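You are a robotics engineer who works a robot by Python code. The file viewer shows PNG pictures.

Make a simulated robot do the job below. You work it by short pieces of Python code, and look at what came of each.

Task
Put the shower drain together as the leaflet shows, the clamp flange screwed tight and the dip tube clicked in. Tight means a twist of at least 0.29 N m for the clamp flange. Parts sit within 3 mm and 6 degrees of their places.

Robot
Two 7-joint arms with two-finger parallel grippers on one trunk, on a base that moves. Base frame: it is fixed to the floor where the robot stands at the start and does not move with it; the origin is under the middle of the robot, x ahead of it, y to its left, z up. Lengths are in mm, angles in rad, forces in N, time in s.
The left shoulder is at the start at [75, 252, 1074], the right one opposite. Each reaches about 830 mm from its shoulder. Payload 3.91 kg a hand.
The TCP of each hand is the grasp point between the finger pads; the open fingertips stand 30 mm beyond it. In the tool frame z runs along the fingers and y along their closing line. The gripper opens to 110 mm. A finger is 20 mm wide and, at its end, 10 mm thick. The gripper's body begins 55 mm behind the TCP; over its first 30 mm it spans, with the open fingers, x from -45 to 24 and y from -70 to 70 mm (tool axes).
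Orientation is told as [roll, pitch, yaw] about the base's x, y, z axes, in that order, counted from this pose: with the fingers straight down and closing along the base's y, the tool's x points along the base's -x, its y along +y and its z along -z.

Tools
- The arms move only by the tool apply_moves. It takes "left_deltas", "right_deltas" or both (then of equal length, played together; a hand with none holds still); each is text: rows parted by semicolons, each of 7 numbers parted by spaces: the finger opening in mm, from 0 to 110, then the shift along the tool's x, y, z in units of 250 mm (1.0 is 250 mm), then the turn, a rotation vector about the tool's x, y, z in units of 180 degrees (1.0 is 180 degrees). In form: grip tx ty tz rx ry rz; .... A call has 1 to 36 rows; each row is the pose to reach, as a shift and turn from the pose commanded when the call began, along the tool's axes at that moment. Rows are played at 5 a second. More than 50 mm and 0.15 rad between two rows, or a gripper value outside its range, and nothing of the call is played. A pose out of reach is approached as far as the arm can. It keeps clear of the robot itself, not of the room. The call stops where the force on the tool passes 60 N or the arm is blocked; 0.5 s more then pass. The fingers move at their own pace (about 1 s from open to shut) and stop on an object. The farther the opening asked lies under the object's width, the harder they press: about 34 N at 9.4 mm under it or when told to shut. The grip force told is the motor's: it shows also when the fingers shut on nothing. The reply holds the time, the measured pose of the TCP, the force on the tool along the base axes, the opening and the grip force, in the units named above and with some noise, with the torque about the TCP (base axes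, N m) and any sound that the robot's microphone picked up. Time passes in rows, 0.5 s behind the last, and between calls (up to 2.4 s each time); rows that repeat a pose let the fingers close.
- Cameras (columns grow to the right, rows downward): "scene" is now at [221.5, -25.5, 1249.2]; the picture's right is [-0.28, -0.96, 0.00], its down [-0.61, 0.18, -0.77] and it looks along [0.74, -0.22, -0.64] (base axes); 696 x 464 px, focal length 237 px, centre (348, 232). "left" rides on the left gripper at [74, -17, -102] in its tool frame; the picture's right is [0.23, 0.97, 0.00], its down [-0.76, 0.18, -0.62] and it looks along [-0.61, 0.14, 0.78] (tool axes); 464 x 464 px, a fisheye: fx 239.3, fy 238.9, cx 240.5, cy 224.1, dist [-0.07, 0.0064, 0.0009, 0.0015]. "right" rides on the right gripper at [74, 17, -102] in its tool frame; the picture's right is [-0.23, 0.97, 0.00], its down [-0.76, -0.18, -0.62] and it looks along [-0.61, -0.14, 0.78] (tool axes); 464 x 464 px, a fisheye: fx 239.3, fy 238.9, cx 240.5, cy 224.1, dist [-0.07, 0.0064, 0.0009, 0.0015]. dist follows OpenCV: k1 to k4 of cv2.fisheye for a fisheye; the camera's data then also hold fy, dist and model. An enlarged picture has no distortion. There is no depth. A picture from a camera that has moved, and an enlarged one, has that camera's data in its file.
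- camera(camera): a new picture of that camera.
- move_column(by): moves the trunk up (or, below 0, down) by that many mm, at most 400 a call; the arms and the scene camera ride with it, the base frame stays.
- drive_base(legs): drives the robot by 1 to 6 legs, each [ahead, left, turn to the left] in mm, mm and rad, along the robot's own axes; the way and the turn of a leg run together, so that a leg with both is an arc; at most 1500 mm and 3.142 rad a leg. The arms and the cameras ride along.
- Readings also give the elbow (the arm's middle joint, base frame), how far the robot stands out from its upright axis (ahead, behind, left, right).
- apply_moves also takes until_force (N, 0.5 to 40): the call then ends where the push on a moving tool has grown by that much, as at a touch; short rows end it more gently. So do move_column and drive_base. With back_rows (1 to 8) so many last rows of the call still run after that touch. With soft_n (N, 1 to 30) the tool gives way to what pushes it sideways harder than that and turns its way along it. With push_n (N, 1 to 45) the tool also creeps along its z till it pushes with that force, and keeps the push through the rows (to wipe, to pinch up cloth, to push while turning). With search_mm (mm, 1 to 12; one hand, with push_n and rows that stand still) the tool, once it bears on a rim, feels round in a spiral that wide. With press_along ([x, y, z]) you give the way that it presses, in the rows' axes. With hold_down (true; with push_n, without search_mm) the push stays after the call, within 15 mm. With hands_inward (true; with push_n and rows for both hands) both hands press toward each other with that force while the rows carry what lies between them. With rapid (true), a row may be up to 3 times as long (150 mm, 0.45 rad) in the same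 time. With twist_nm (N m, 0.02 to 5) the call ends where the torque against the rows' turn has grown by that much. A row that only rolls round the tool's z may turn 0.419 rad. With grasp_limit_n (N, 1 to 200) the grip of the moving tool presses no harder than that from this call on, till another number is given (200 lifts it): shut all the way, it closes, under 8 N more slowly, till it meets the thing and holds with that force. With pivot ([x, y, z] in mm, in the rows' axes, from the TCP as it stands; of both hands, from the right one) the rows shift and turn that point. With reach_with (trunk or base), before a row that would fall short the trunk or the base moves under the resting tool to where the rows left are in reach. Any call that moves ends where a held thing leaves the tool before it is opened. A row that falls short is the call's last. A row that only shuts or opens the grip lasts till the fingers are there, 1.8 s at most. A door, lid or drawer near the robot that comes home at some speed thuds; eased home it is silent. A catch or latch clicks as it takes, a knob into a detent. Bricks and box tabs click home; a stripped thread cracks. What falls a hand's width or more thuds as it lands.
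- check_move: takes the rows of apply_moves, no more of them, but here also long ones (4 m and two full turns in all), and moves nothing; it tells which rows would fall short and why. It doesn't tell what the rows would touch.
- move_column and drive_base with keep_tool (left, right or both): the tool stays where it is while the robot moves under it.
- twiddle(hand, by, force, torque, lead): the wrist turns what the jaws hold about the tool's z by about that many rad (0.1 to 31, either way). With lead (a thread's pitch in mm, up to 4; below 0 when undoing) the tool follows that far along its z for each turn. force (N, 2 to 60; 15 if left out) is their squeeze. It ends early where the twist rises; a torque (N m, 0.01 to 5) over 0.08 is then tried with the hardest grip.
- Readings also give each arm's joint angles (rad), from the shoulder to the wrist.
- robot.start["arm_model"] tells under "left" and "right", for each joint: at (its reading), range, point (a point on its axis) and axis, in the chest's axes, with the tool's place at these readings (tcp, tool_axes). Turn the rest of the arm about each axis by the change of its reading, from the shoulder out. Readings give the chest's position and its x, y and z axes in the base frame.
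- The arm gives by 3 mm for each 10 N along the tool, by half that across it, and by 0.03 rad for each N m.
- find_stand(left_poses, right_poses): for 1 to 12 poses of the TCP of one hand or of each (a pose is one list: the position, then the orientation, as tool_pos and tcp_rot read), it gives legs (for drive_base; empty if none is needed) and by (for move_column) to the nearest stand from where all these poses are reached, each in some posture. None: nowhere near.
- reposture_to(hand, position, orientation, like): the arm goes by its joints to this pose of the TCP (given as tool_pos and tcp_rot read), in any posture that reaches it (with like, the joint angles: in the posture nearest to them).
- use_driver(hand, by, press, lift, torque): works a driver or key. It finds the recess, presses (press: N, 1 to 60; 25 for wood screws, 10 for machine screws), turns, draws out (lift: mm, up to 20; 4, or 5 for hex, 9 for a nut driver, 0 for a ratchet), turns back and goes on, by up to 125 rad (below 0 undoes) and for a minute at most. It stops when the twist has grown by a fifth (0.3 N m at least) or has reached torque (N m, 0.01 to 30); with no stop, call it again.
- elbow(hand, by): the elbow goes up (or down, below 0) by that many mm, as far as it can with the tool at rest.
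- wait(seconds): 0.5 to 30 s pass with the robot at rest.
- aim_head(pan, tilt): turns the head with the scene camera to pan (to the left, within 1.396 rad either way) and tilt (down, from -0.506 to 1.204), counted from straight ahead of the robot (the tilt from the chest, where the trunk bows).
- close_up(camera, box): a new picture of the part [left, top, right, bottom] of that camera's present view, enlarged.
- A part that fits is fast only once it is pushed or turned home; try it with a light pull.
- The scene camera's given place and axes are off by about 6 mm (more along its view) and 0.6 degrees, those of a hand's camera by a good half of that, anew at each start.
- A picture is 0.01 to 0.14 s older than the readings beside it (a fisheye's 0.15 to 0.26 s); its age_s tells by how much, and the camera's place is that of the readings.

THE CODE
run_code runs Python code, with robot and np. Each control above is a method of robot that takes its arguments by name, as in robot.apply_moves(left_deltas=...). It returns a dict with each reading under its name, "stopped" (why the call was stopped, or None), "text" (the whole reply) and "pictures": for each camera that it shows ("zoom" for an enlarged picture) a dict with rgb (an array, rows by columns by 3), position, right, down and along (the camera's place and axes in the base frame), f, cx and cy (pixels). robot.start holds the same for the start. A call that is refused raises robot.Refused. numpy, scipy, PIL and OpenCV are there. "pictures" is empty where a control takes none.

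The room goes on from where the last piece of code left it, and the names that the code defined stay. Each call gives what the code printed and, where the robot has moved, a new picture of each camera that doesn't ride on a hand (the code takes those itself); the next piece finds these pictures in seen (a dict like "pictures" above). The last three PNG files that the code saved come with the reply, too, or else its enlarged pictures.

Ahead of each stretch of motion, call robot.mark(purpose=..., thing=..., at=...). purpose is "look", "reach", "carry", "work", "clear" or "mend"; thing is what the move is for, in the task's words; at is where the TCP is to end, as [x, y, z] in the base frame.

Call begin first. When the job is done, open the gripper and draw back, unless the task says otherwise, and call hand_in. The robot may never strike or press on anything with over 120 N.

Request:
begin()

```text
The code runs in /workdir/runs/start0.
time: 0.0
left_tool_pos: [488.4, 81.4, 1225.6]
left_tcp_rot: [0.0, 0.001, 0.002]
left_force: [0.8, -0.1, 0.3]
left_moment: [0.01, -0.01, 0.01]
left_finger_gap: 110.2
left_grip_force: 0.0
left_joint angles: [2.758, 0.26, -1.475, 1.194, -1.051, 2.011, -2.058]
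left_elbow: [338.6, 311.2, 1269.6]
right_tool_pos: [369.7, -223.5, 1208.5]
right_tcp_rot: [-0.001, 0.0, -0.001]
right_force: [0.3, -0.8, -0.2]
right_moment: [-0.01, -0.02, 0.02]
right_finger_gap: 110.2
right_grip_force: 0.0
right_joint angles: [0.332, 2.489, 0.864, 1.824, -0.586, 1.677, -2.307]
right_elbow: [153.4, -435.2, 1338.6]
trunk travel left (down, up): [-337.0, 177.0]
robot x, y, heading: [2.2, -1.2, 0.003]
stands out: [539.0, 309.0, 380.0, 516.0]
chest position: [58.8, -1.2, 1084.8]
chest axes: [[0.8523, 0.0, -0.5231], [0.0, 1.0, 0.0], [0.5231, 0.0, 0.8523]]
head pan, tilt: [-0.288, 0.693]
at 0 s; pictures: scene
```

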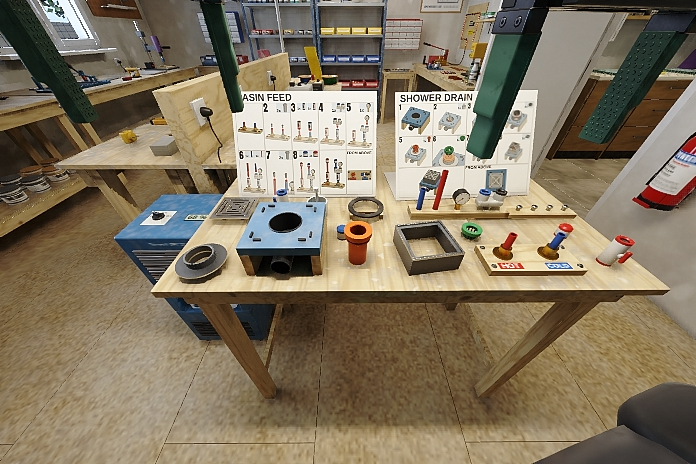

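```python
from PIL import Image
print(robot.start.keys())
def save(p,name):
    Image.fromarray(p['rgb']).save(name)
def cu(cam,box,name):
    r=robot.close_up(camera=cam,box=box)
    p=r['pictures']['zoom']
    save(p,name)
    return p
p=cu('scene',[390,85,545,205],'a.png')
print({k:v for k,v in p.items() if k!='rgb'},p['rgb'].shape)
p2=cu('scene',[165,180,345,300],'b.png')
p3=cu('scene',[325,170,505,290],'c.png')
print(robot.start['arm_model'])
```

```text
dict_keys(['stopped', 'text', 'time', 'left_tool_pos', 'left_tcp_rot', 'left_force', 'left_moment', 'left_finger_gap', 'left_grip_force', 'left_joint angles', 'left_elbow', 'right_tool_pos', 'right_tcp_rot', 'right_force', 'right_moment', 'right_finger_gap', 'right_grip_force', 'right_joint angles', 'right_elbow', 'trunk travel left (down, up)', 'robot x, y, heading', 'stands out', 'chest position', 'chest axes', 'head pan, tilt', 'pictures', 'arm_model'])
{'position': array([ 221.5,  -25.5, 1249.2]), 'right': array([-0.2837, -0.9589,  0.    ]), 'down': array([-0.6121,  0.1811, -0.7698]), 'along': array([ 0.7381, -0.2184, -0.6383]), 'f': 917.6, 'cx': -114.1, 'cy': 568.4, 'age_s': 0.034} (464, 696, 3)
{'left': {'at': [2.75797, 0.26005, -1.47411, 1.19346, -1.05069, 2.00992, -2.05774], 'range': [[-1.15192, 2.96706], [-0.40143, 2.56563], [-2.56563, 2.56563], [0.03491, 2.51327], [-2.86234, 2.86234], [-2.00713, 2.00713], [-3.00197, 3.00197]], 'point': [[20.0, 182.0, 0.0], [20.0, 252.0, 0.0], [56.1, 277.7, 89.5], [140.6, 308.7, 306.4], [164.3, 247.9, 385.9], [193.3, 80.9, 507.9], [222.1, 80.9, 461.1]], 'axis': [[0.0, -1.0, 0.0], [-0.9273, 0.0, 0.3743], [-0.3617, -0.2571, -0.8961], [0.9323, -0.0934, -0.3495], [-0.1391, 0.7994, -0.5845], [0.7532, 0.4686, 0.4617], [-0.5228, 0.0004, 0.8524]], 'slides': [False, False, False, False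, False, False, False], 'tcp': [292.6, 80.8, 346.0], 'tool_axes': [[-0.8524, -0.0007, -0.5228], [-0.0004, 1.0, -0.0007], [0.5228, -0.0004, -0.8524]]}, 'right': {'at': [0.33196, 2.48832, 0.86341, 1.82422, -0.58643, 1.67674, -2.30715], 'range': [[-1.15192, 2.96706], [-0.40143, 2.56563], [-2.56563, 2.56563], [0.03491, 2.51327], [-2.86234, 2.86234], [-2.00713, 2.00713], [-3.00197, 3.00197]], 'point': [[20.0, -182.0, 0.0], [20.0, -252.0, 0.0], [-5.8, -312.7, 75.0], [-52.2, -436.1, 269.3], [-5.7, -376.8, 339.2], [101.6, -222.9, 431.0], [130.4, -222.9, 384.2]], 'axis': [[0.0, -1.0, 0.0], [-0.9454, 0.0, -0.3259], [-0.2588, -0.6077, 0.7508], [-0.8473, 0.516, 0.1256], [0.5138, 0.7367, 0.4396], [-0.6314, 0.6716, -0.3876], [0.5232, 0.0, -0.8522]], 'slides': [False, False, False, False, False, False, False], 'tcp': [201.0, -222.9, 269.1], 'tool_axes': [[-0.8522, 0.0, -0.5232], [0.0, 1.0, 0.0], [0.5232, 0.0, -0.8522]]}}
at 0 s; pictures: a.png, b.png, c.png
```

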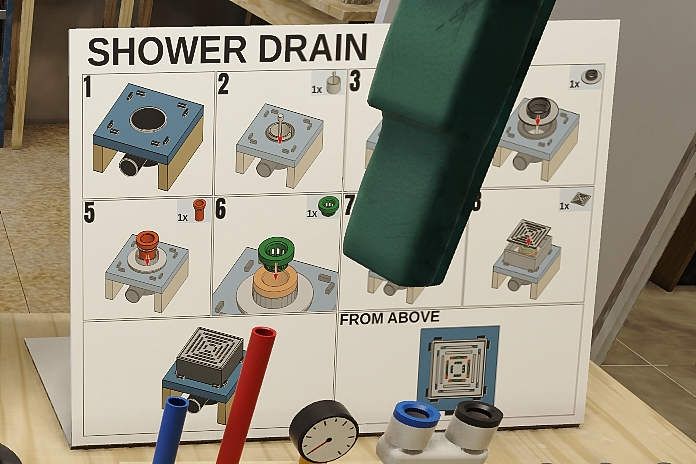

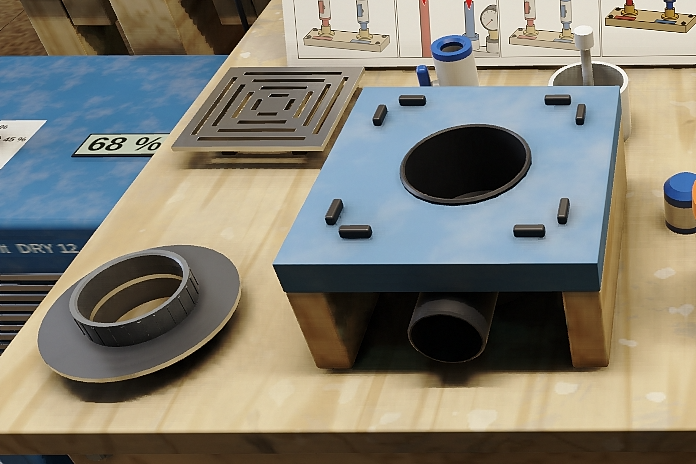

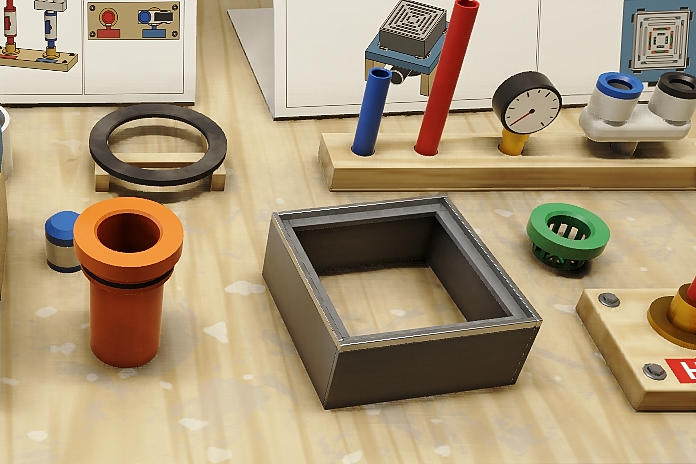

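```python
L=robot.camera(camera='left')['pictures']['left']; save(L,'a.png')
R=robot.camera(camera='right')['pictures']['right']; save(R,'b.png')
print({k:v for k,v in L.items() if k!='rgb'})
print({k:v for k,v in R.items() if k!='rgb'})
```

```text
{'position': array([ 416.5,   64.7, 1327.1]), 'right': array([-0.2297,  0.9733,  0.    ]), 'down': array([0.7612, 0.1796, 0.6231]), 'along': array([ 0.6064,  0.1431, -0.7822]), 'f': 239.3, 'cx': 240.5, 'cy': 224.1, 'fy': 238.9, 'dist': array([-0.07  ,  0.0064,  0.0009,  0.0015]), 'model': 'fisheye', 'age_s': 0.208}
{'position': array([ 296.2, -205.2, 1310. ]), 'right': array([2.272e-01, 9.738e-01, 6.000e-04]), 'down': array([ 0.7619, -0.1782,  0.6227]), 'along': array([ 0.6065, -0.141 , -0.7825]), 'f': 239.3, 'cx': 240.5, 'cy': 224.1, 'fy': 238.9, 'dist': array([-0.07  ,  0.0064,  0.0009,  0.0015]), 'model': 'fisheye', 'age_s': 0.191}
at 0 s; pictures: a.png, b.png
```

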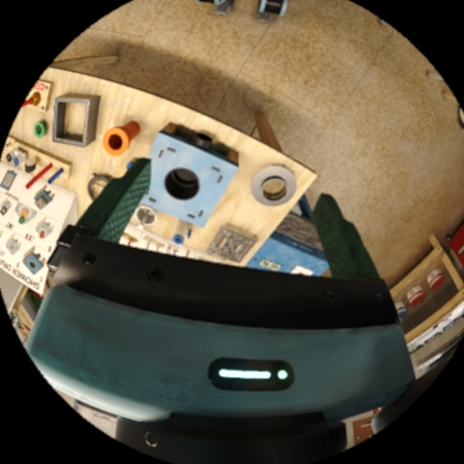

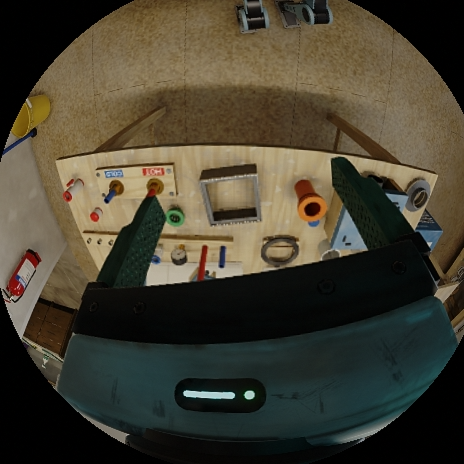

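```python
p=cu('left',[0,160,100,300],'a.png')
Image.fromarray(p['rgb']).rotate(180).resize((928,928)).save('a.png')
p=cu('scene',[395,100,475,170],'b.png')
Image.fromarray(p['rgb']).resize((1392,928),Image.LANCZOS).save('b.png')
p=cu('scene',[460,100,545,200],'c.png')
Image.fromarray(p['rgb']).resize((1392,928),Image.LANCZOS).save('c.png')
```

```text
at 0 s; pictures: a.png, b.png, c.png
```

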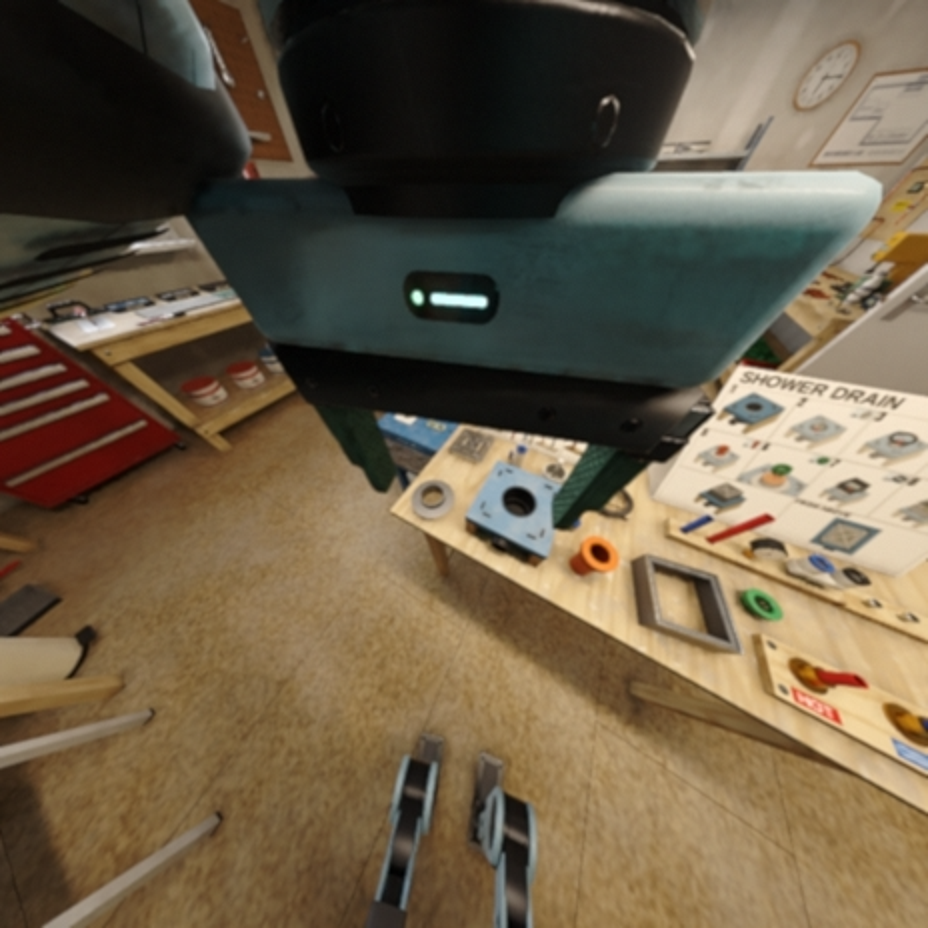

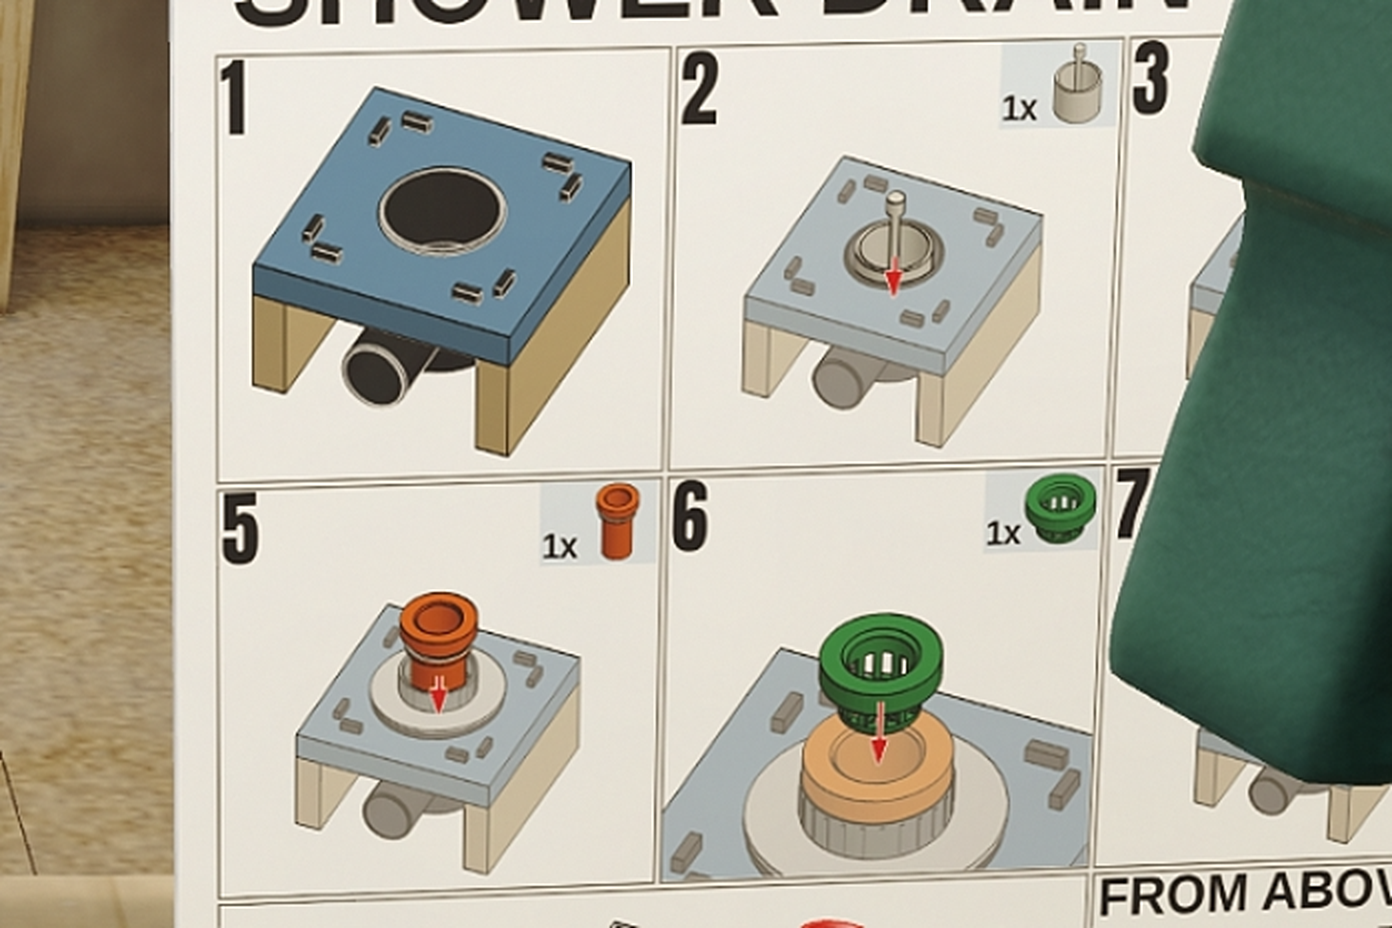

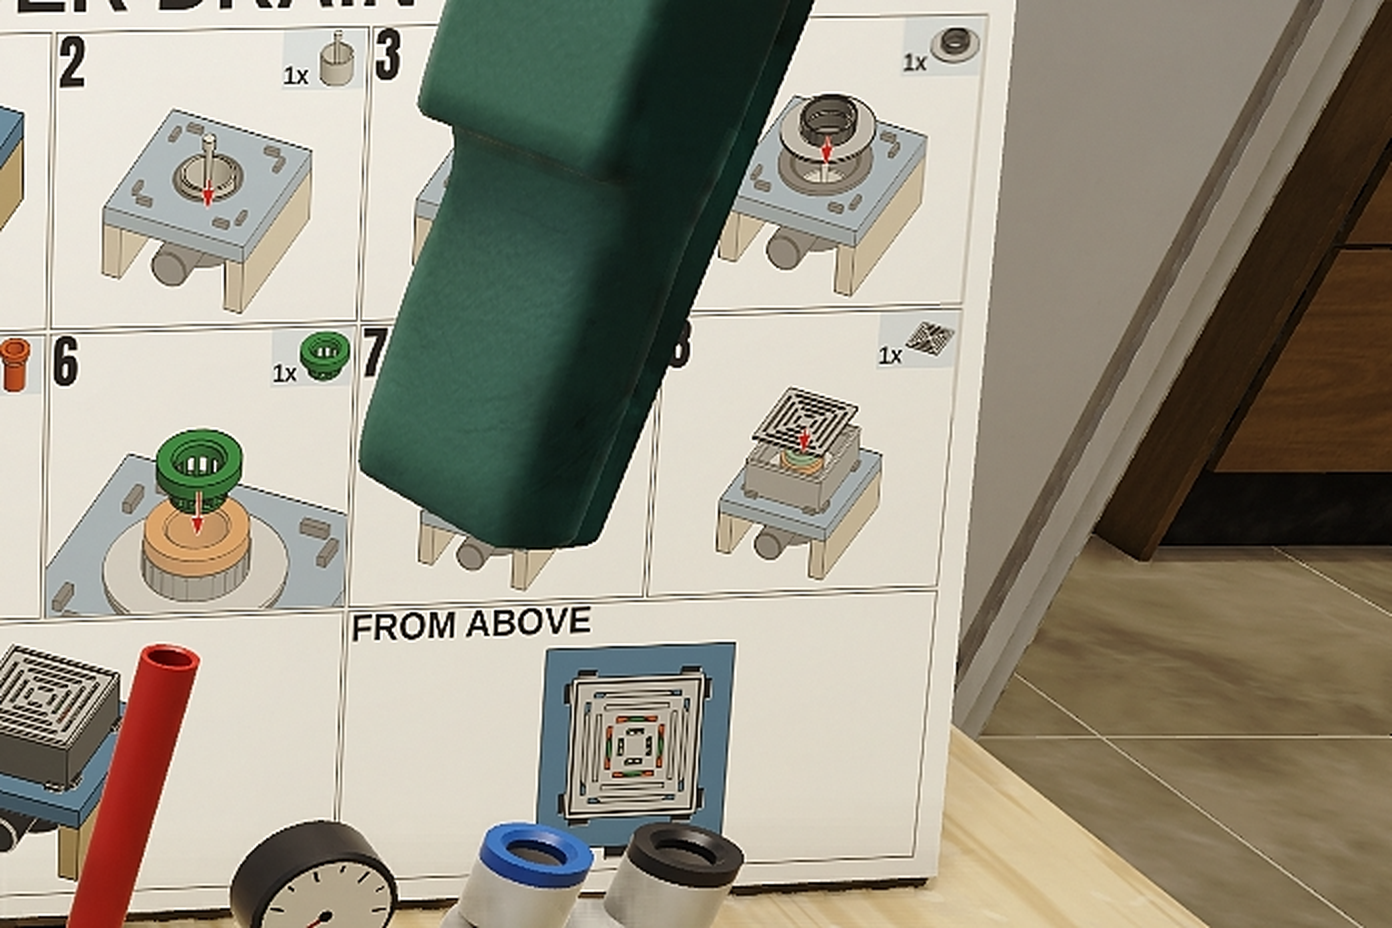

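```python
import cv2
def ray(p,u,v):
    if p.get('model')=='fisheye':
        K=np.array([[p['f'],0,p['cx']],[0,p['fy'],p['cy']],[0,0,1]])
        x=(u-p['cx'])/p['f']; y=(v-p['cy'])/p['fy']
        td=np.hypot(x,y); k=p['dist']; t=td
        for _ in range(30):
            f=t*(1+k[0]*t**2+k[1]*t**4+k[2]*t**6+k[3]*t**8)-td
            df=1+3*k[0]*t**2+5*k[1]*t**4+7*k[2]*t**6+9*k[3]*t**8
            t-=f/df
        s=np.sin(t)/max(td,1e-9)
        d=p['right']*x*s+p['down']*y*s+p['along']*np.cos(t)
    else:
        d=p['right']*(u-p['cx'])/p['f']+p['down']*(v-p['cy'])/p.get('fy',p['f'])+p['along']
    return np.array(p['position'],float),d/np.linalg.norm(d)
def proj(p,X):
    X=np.atleast_2d(np.array(X,float))-p['position']
    x=X@p['right'];y=X@p['down'];z=X@p['along']
    if p.get('model')=='fisheye':
        r=np.hypot(x,y);t=np.arctan2(r,z);k=p['dist']
        td=t*(1+k[0]*t**2+k[1]*t**4+k[2]*t**6+k[3]*t**8)
        s=td/np.maximum(r,1e-9)
        return np.stack([p['cx']+p['f']*x*s,p['cy']+p['fy']*y*s],1)
    return np.stack([p['cx']+p['f']*x/z,p['cy']+p.get('fy',p['f'])*y/z],1)
def onz(p,u,v,z):
    o,d=ray(p,u,v); return o+d*(z-o[2])/d[2]
def tri(obs):
    A=np.zeros((3,3));b=np.zeros(3)
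    rs=[ray(*o) for o in obs]
    for o,d in rs:
        M=np.eye(3)-np.outer(d,d);A+=M;b+=M@o
    X=np.linalg.solve(A,b)
    return X,[round(float(np.linalg.norm(np.cross(X-o,d))),1) for o,d in rs]
def show(p,name,s=2,grid=True,rot=False):
    im=cv2.resize(p['rgb'],None,fx=s,fy=s,interpolation=cv2.INTER_CUBIC)
    Image.fromarray(im).save(name)
np.set_printoptions(precision=1,suppress=True)
S0=robot.start['pictures']['scene']
Z={}
Z['base']=cu('scene',[225,195,345,280],'a.png');show(Z['base'],'a.png')
Z['flange']=cu('scene',[160,230,250,290],'b.png');show(Z['flange'],'b.png')
Z['grate']=cu('scene',[200,180,290,240],'c.png');show(Z['grate'],'c.png')
```

```text
at 0 s; pictures: a.png, b.png, c.png
```

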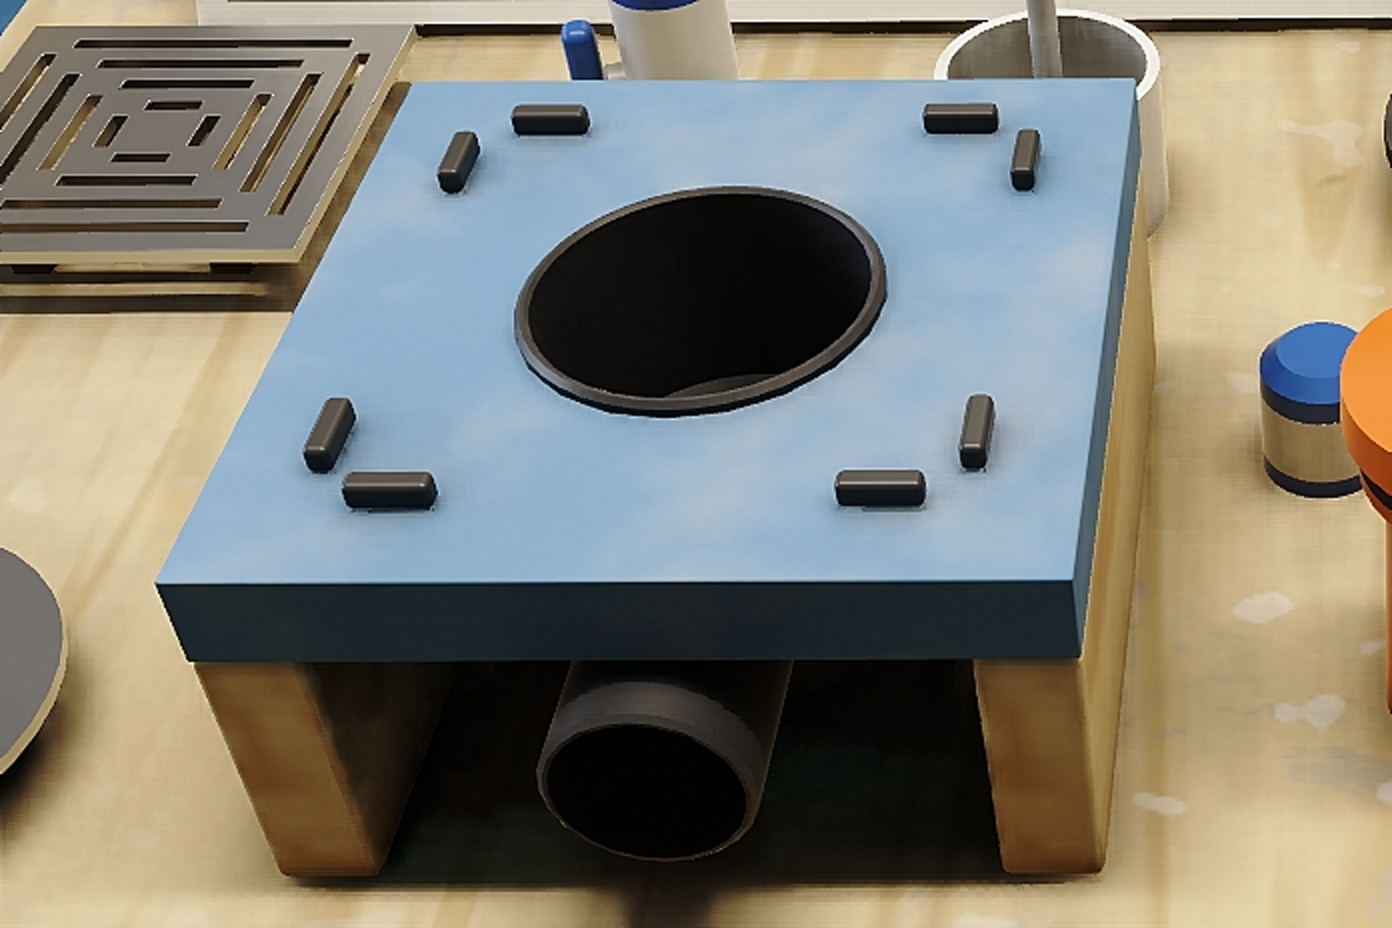

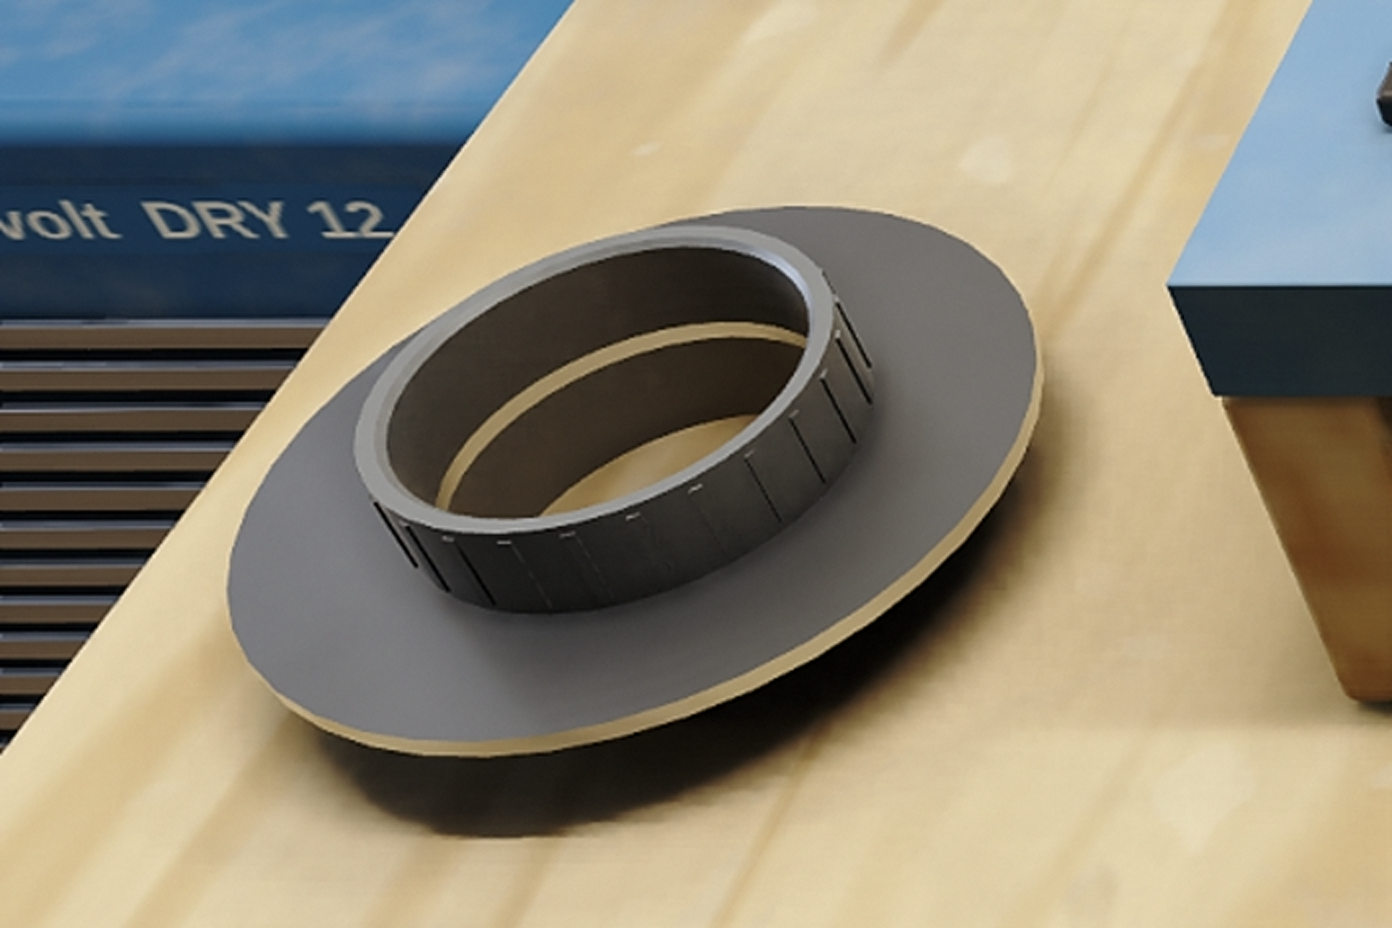

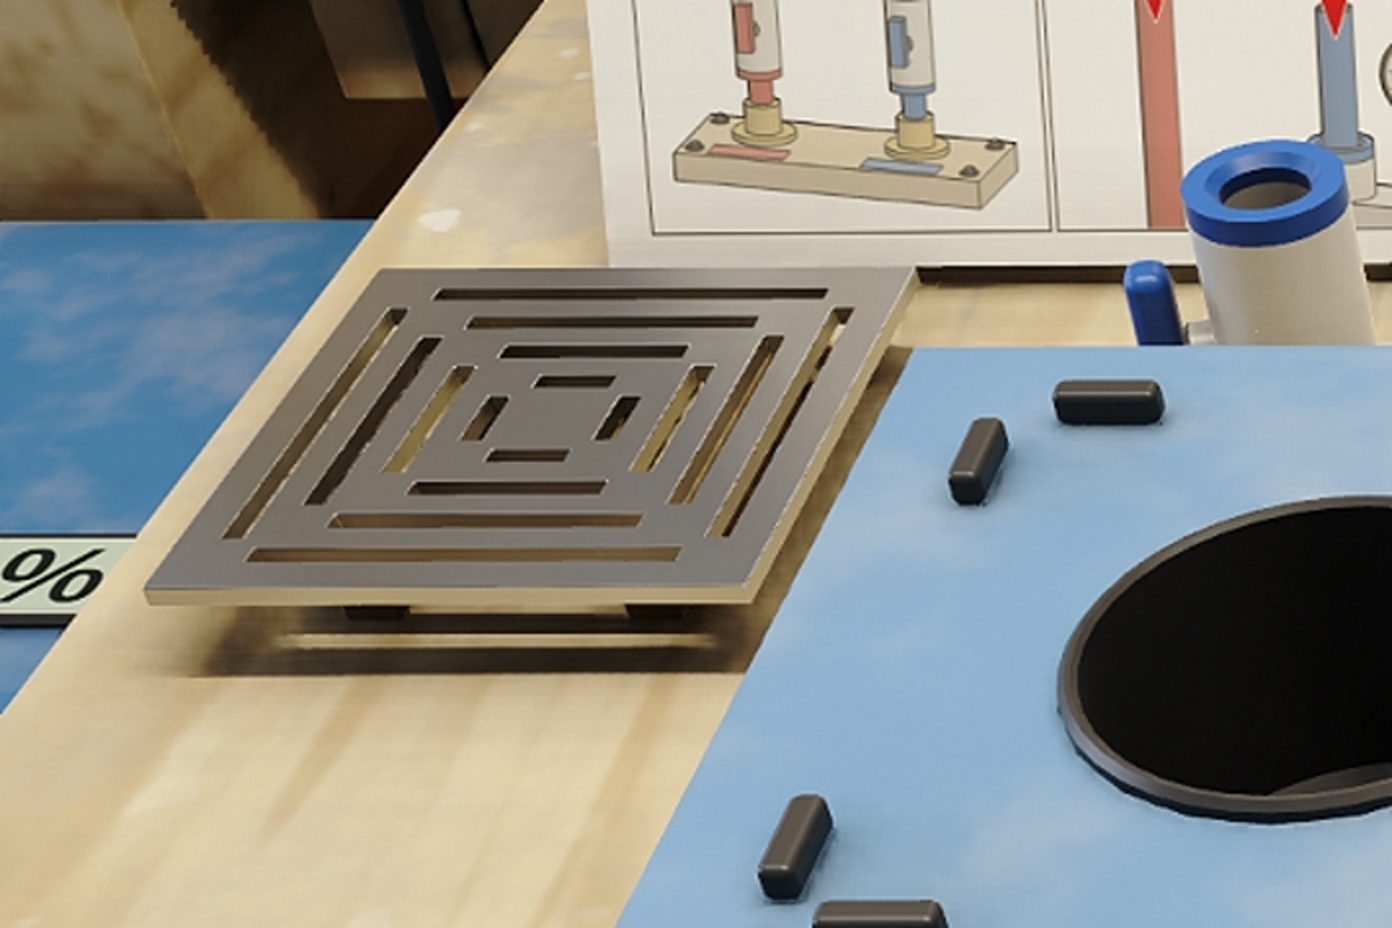

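```python
Z['cup']=cu('scene',[295,175,395,240],'a.png');show(Z['cup'],'a.png')
Z['tube']=cu('scene',[315,210,405,270],'b.png');show(Z['tube'],'b.png')
Z['frame']=cu('scene',[385,210,495,282],'c.png');show(Z['frame'],'c.png')
```

```text
at 0 s; pictures: a.png, b.png, c.png
```

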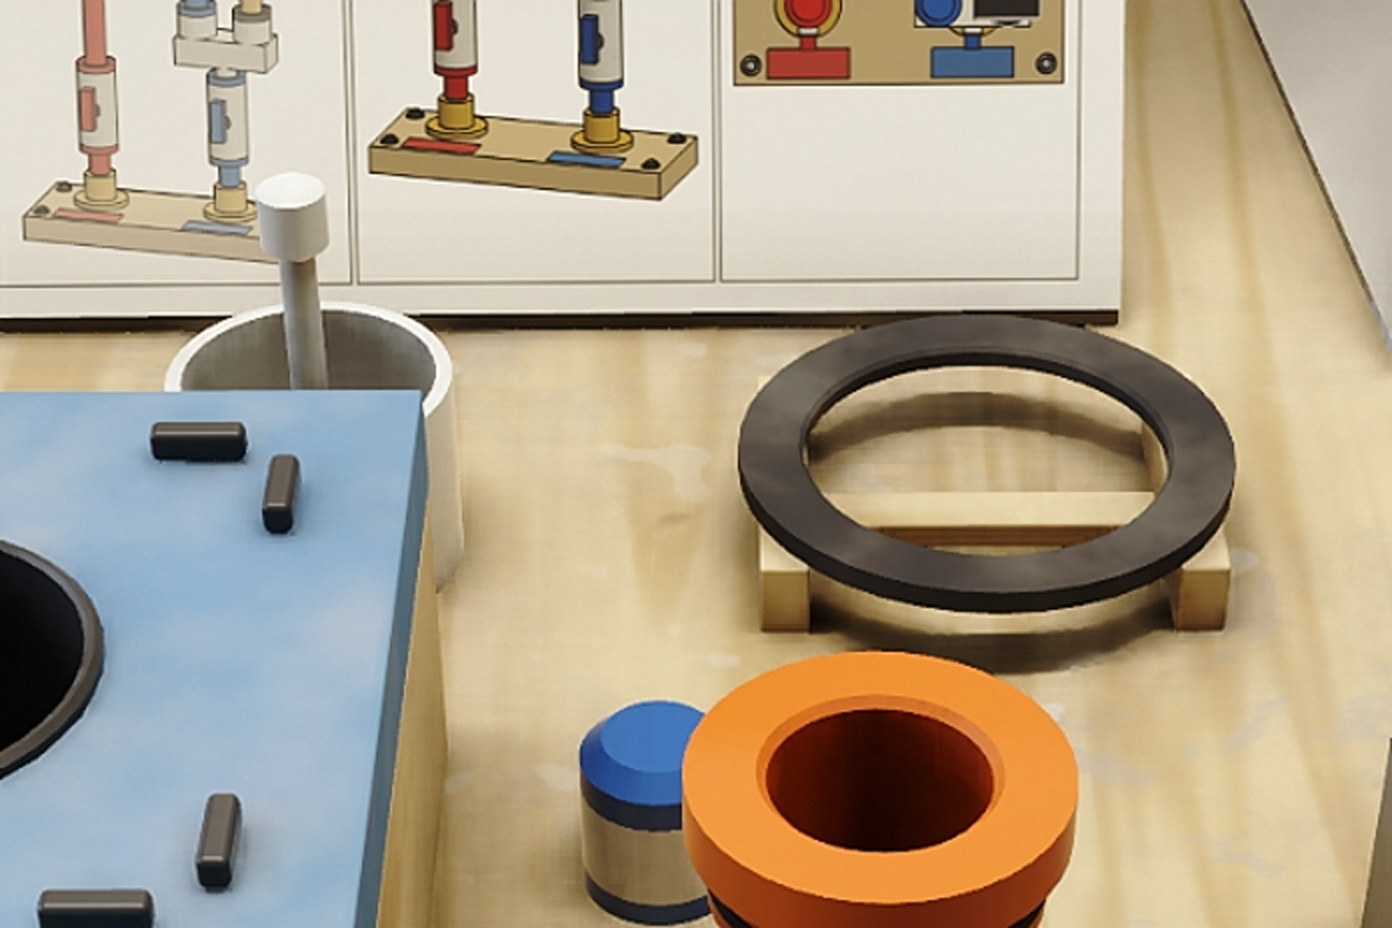

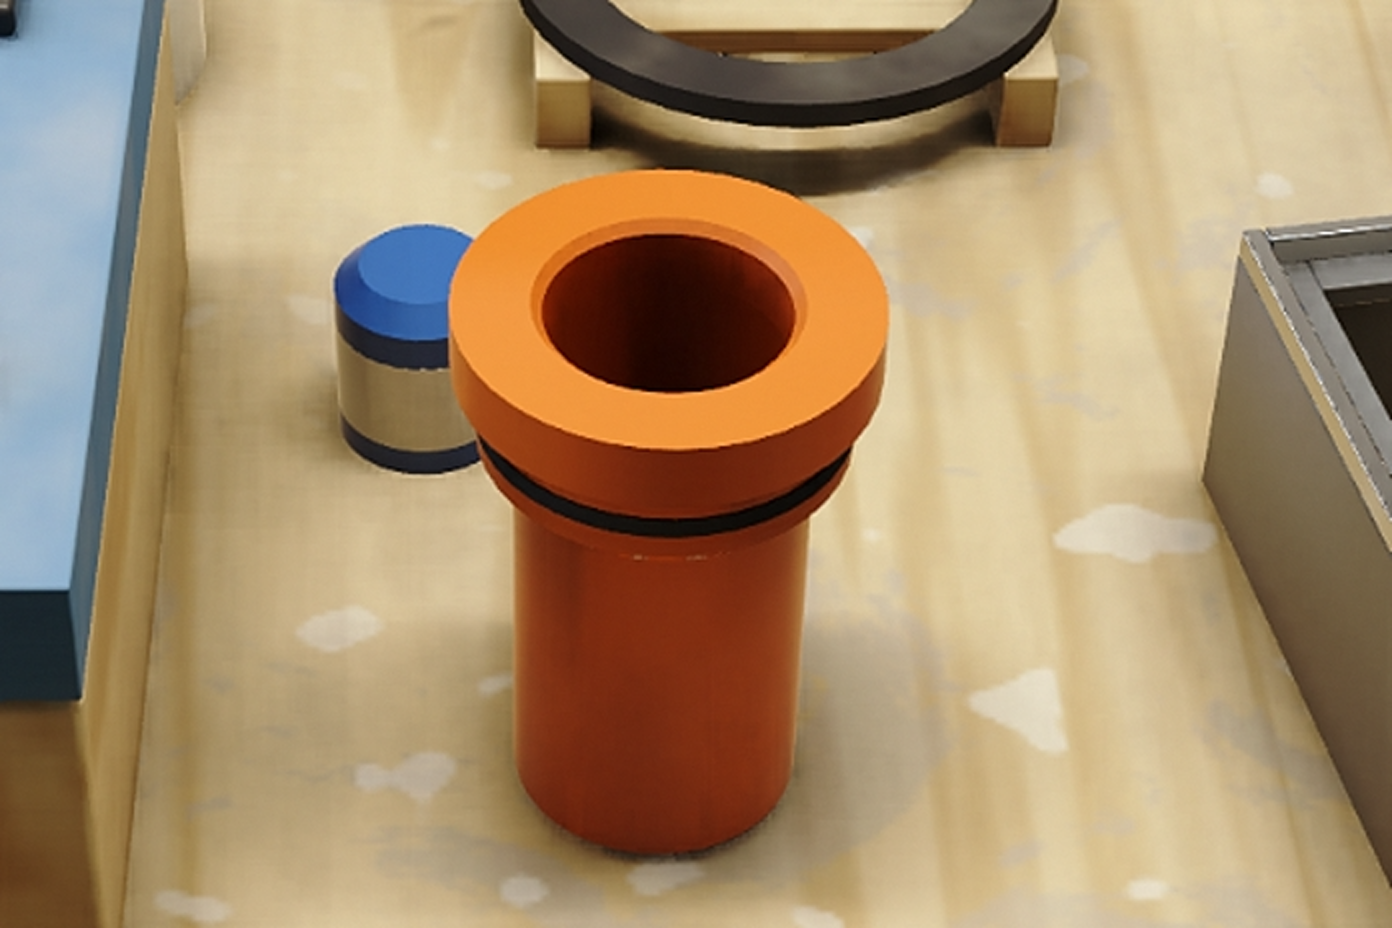

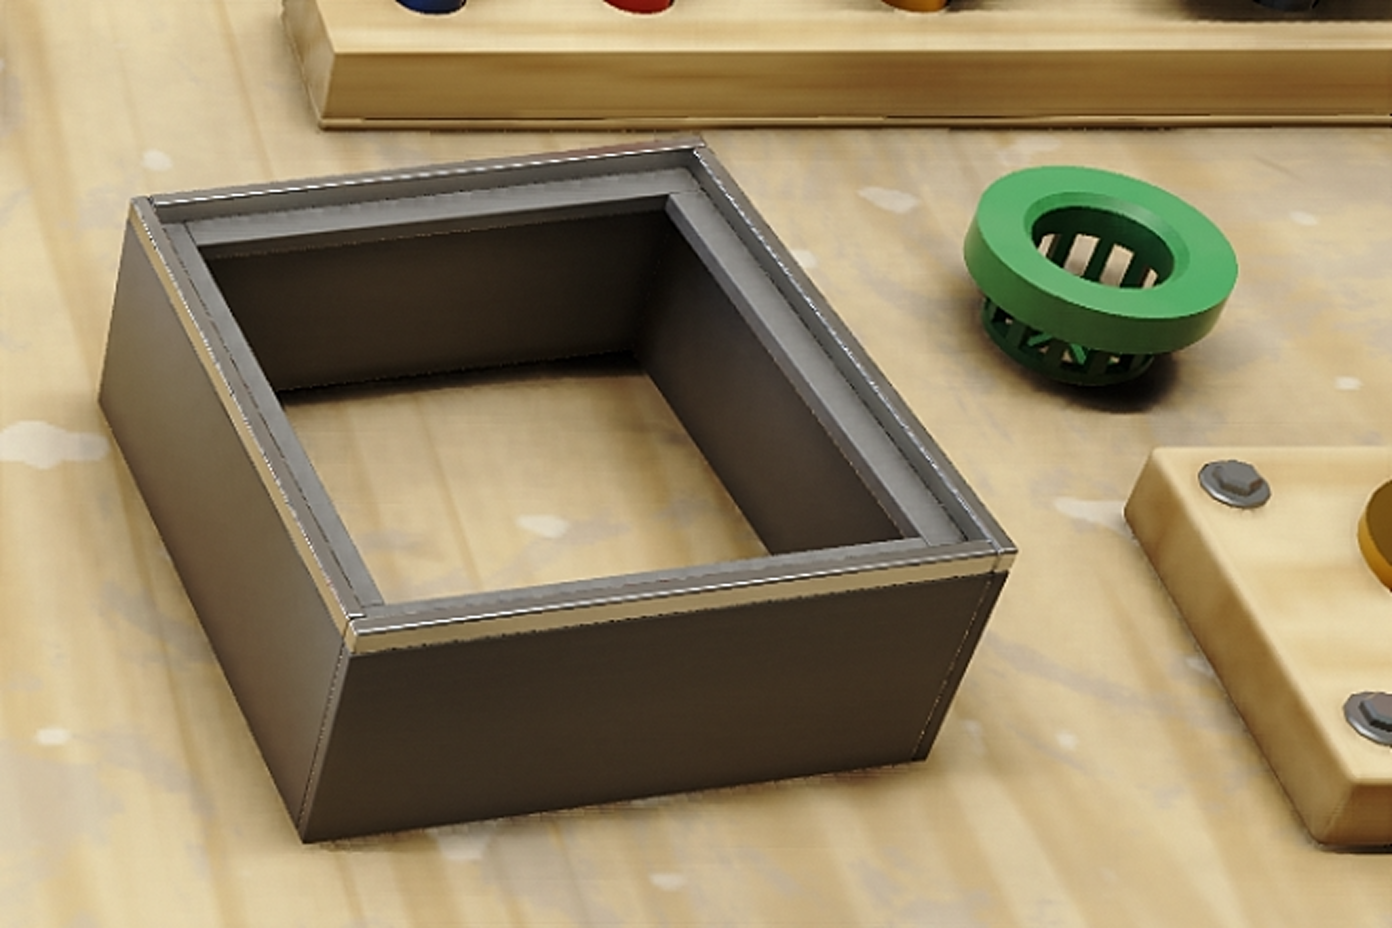

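```python
Z['L1']=cu('left',[120,110,270,260],'a.png');show(Z['L1'],'a.png',2)
Z['L2']=cu('left',[190,145,310,265],'b.png');show(Z['L2'],'b.png',2)
Z['R1']=cu('right',[160,120,350,310],'c.png');show(Z['R1'],'c.png',2)
for k in ['L1','L2','R1']: print({a:b for a,b in Z[k].items() if a!='rgb'})
```

```text
{'position': array([ 416.5,   64.7, 1327.1]), 'right': array([-0.2,  1. ,  0. ]), 'down': array([0.8, 0.2, 0.6]), 'along': array([ 0.6,  0.1, -0.8]), 'f': 601.4, 'cx': 381.5, 'cy': 361.8, 'age_s': 0.208}
{'position': array([ 416.5,   64.7, 1327.1]), 'right': array([-0.2,  1. ,  0. ]), 'down': array([0.8, 0.2, 0.6]), 'along': array([ 0.6,  0.1, -0.8]), 'f': 857.1, 'cx': 193.1, 'cy': 309.2, 'age_s': 0.208}
{'position': array([ 296.2, -205.2, 1310. ]), 'right': array([0.2, 1. , 0. ]), 'down': array([ 0.8, -0.2,  0.6]), 'along': array([ 0.6, -0.1, -0.8]), 'f': 491.5, 'cx': 191.2, 'cy': 257.6, 'age_s': 0.191}
at 0 s; pictures: a.png, b.png, c.png
```

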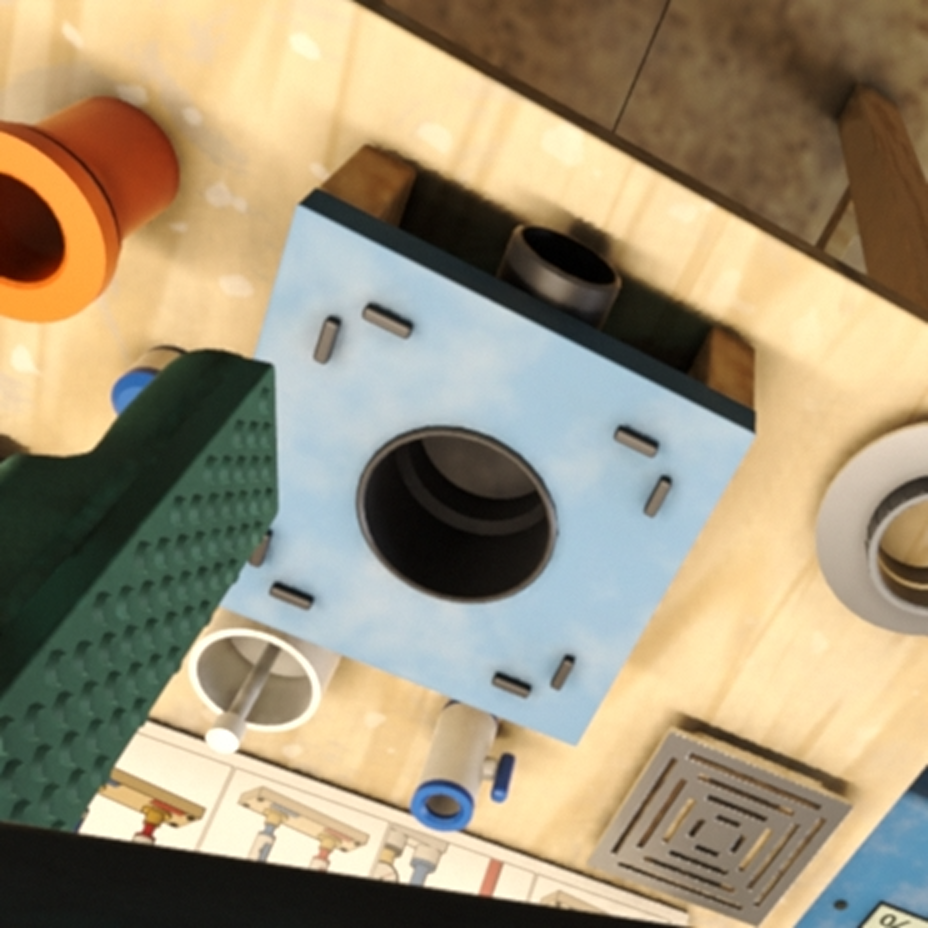

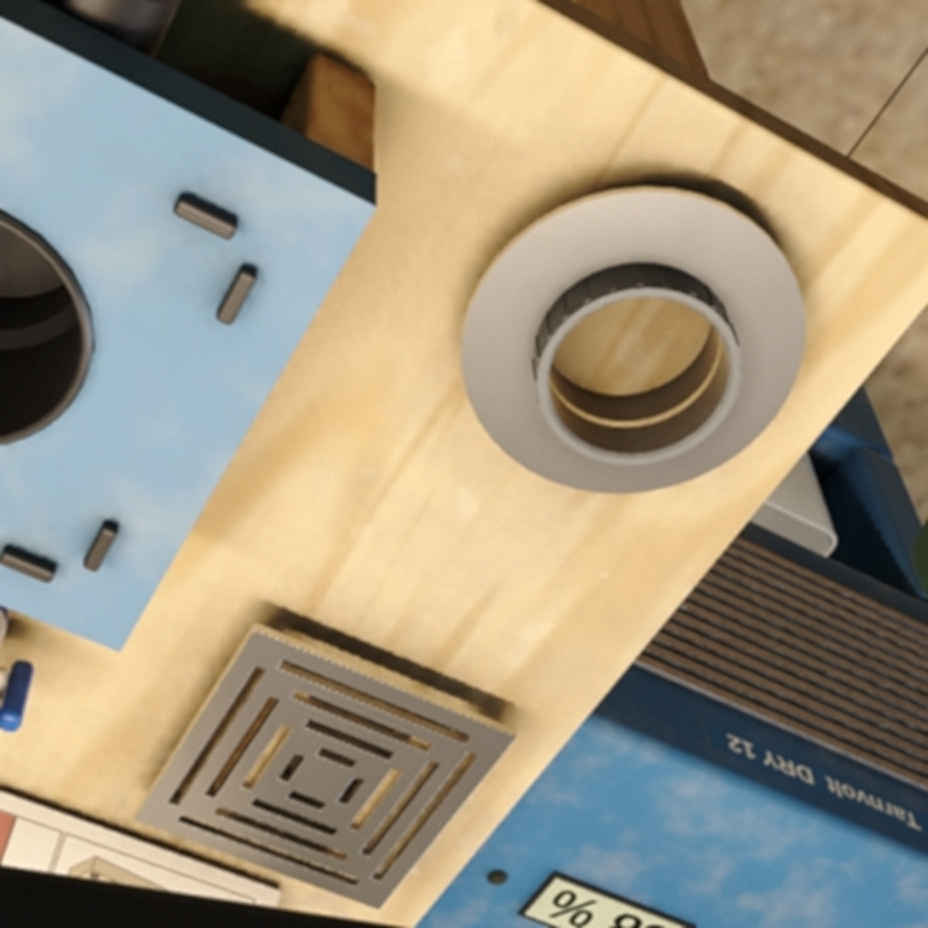

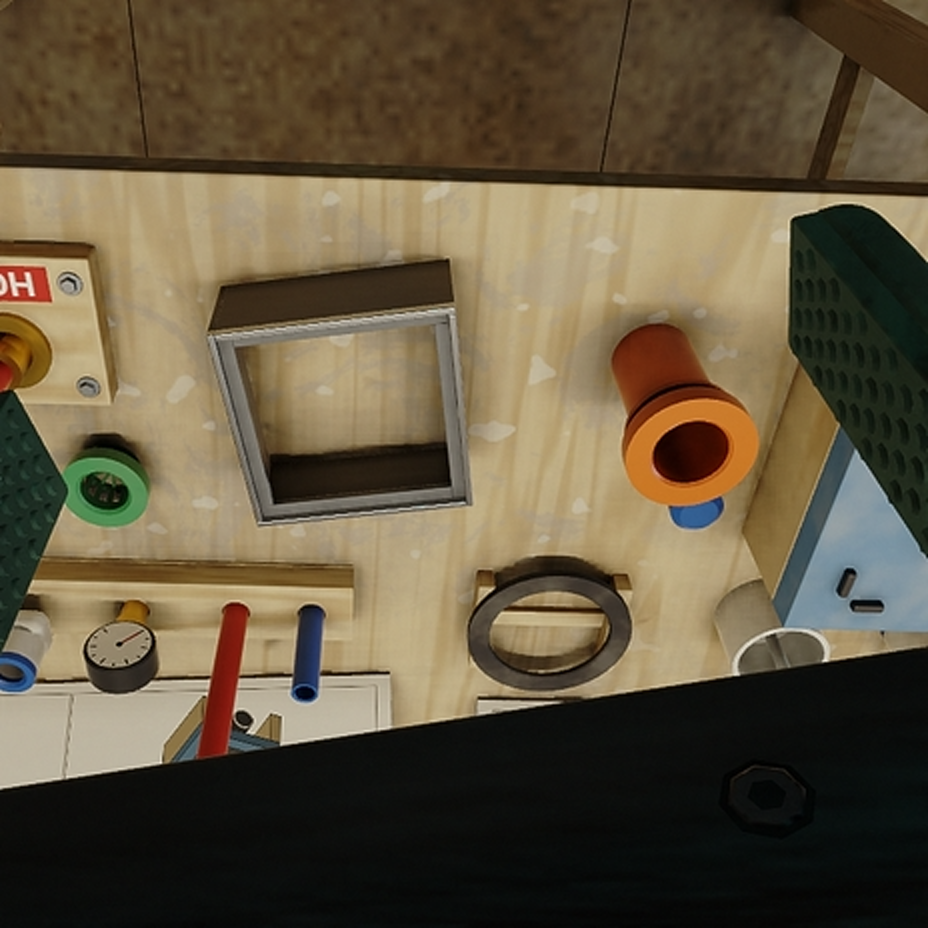

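```python
def T(name,*obs,s=2):
    X,e=tri([(Z[k] if isinstance(k,str) else k,u/s,v/s) for k,u,v in obs]); print(name,X,e); return X
b1=T('base FL',('base',156,584),('L1',755,432))
b2=T('base FR',('base',1073,581),('L1',299,204))
b3=T('base BL',('base',411,81),('L1',577,745))
b4=T('base BR',('base',1135,79),('R1',783,626))
print(np.linalg.norm(b1-b2),np.linalg.norm(b1-b3),np.linalg.norm(b4-b3),np.linalg.norm(b4-b2))
T('knob',('cup',291,190),('L1',222,741))
g1=T('grate FL',('grate',145,589),('L2',516,736))
g2=T('grate FR',('grate',746,586),('L2',254,628))
g3=T('grate BL',('grate',382,269),('L2',381,907))
g4=T('grate BR',('grate',916,267),('L2',135,819))
print(np.linalg.norm(g1-g2),np.linalg.norm(g1-g3),np.linalg.norm(g4-g3),np.linalg.norm(g4-g2))
f1=T('frame FL',('frame',352,630),('R1',455,308))
f2=T('frame FR',('frame',1018,550),('R1',208,334))
f3=T('frame BL',('frame',132,198),('R1',472,505))
f4=T('frame BR',('frame',702,138),('R1',258,526))
print(np.linalg.norm(f1-f2),np.linalg.norm(f1-f3),np.linalg.norm(f4-f3),np.linalg.norm(f4-f2))
T('frame FL bottom',('frame',303,842),('R1',449,259))
T('frame FR bottom',('frame',926,761),('R1',220,286))
T('spot',('tube',1028,708),('R1',541,371))
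T('spot2',('tube',1135,533),('R1',493,431))
T('spot3',('tube',338,628),('L1',235,286))
T('spot4',('tube',408,774),('L1',222,195))
T('leg',('base',283,876),('L1',753,347))
T('leg',('base',1103,872),('L1',366,145))
```

```text
base FL [598.7  96.2 932.1] [8.4, 8.4]
base FR [558.5 -60.9 926.4] [7.4, 7.4]
base BL [758.9  53.4 929.2] [9.7, 9.7]
base BR [654.6 -99.  977.3] [6.2, 6.2]
162.30414428243088 165.92348094337504 190.89175262481493 115.2482000957832
knob [796.6 -96.8 924.7] [9.0, 9.0]
grate FL [813.6 194.8 873.3] [11.1, 11.1]
grate FR [790.5  95.6 868.6] [10.4, 10.4]
grate BL [914.7 167.5 872.3] [12.4, 12.4]
grate BR [896.4  67.9 865.4] [11.4, 11.4]
101.93547648650613 104.8246920895998 101.48910135603869 109.47522439288959
frame FL [ 478.2 -220.   940.6] [5.0, 5.0]
frame FR [ 467.2 -323.3  938.1] [5.4, 5.4]
frame BL [ 576.1 -230.9  944.4] [6.1, 6.1]
frame BR [ 566.3 -333.   942.5] [6.7, 6.7]
103.93059700718852 98.64988357950136 102.58142208097765 99.69438831264029
frame FL bottom [ 476.9 -219.7  895.6] [4.9, 4.9]
frame FR bottom [ 468.1 -324.8  889.9] [5.3, 5.3]
spot [ 539.1 -188.   900.3] [5.9, 5.9]
spot2 [ 566.9 -215.6  900.7] [6.2, 6.2]
spot3 [ 625.2 -110.4  844. ] [7.5, 7.5]
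spot4 [ 589.5 -112.5  846.7] [7.0, 7.0]
leg [599.   95.2 852.5] [8.2, 8.2]
leg [559.6 -60.6 845.6] [7.6, 7.6]
at 0 s; pictures: none, as the robot has not moved
```

```python
Z['L3']=cu('left',[45,85,145,165],'a.png');show(Z['L3'],'a.png',2)
Z['R2']=cu('right',[310,200,380,270],'b.png');show(Z['R2'],'b.png',2)
Z['R3']=cu('right',[395,165,440,220],'c.png');show(Z['R3'],'c.png',2)
for k in ['L3','R2','R3','base']: print({a:b for a,b in Z[k].items() if a in('f','cx','cy')})
```

```text
{'f': 432.3, 'cx': 653.8, 'cy': 523.6}
{'f': 1183.1, 'cx': -356.6, 'cy': 166.7}
{'f': 986.6, 'cx': -774.7, 'cy': 425.9}
{'f': 1295.4, 'cx': 691.9, 'cy': 202.0}
at 0 s; pictures: a.png, b.png, c.png
```

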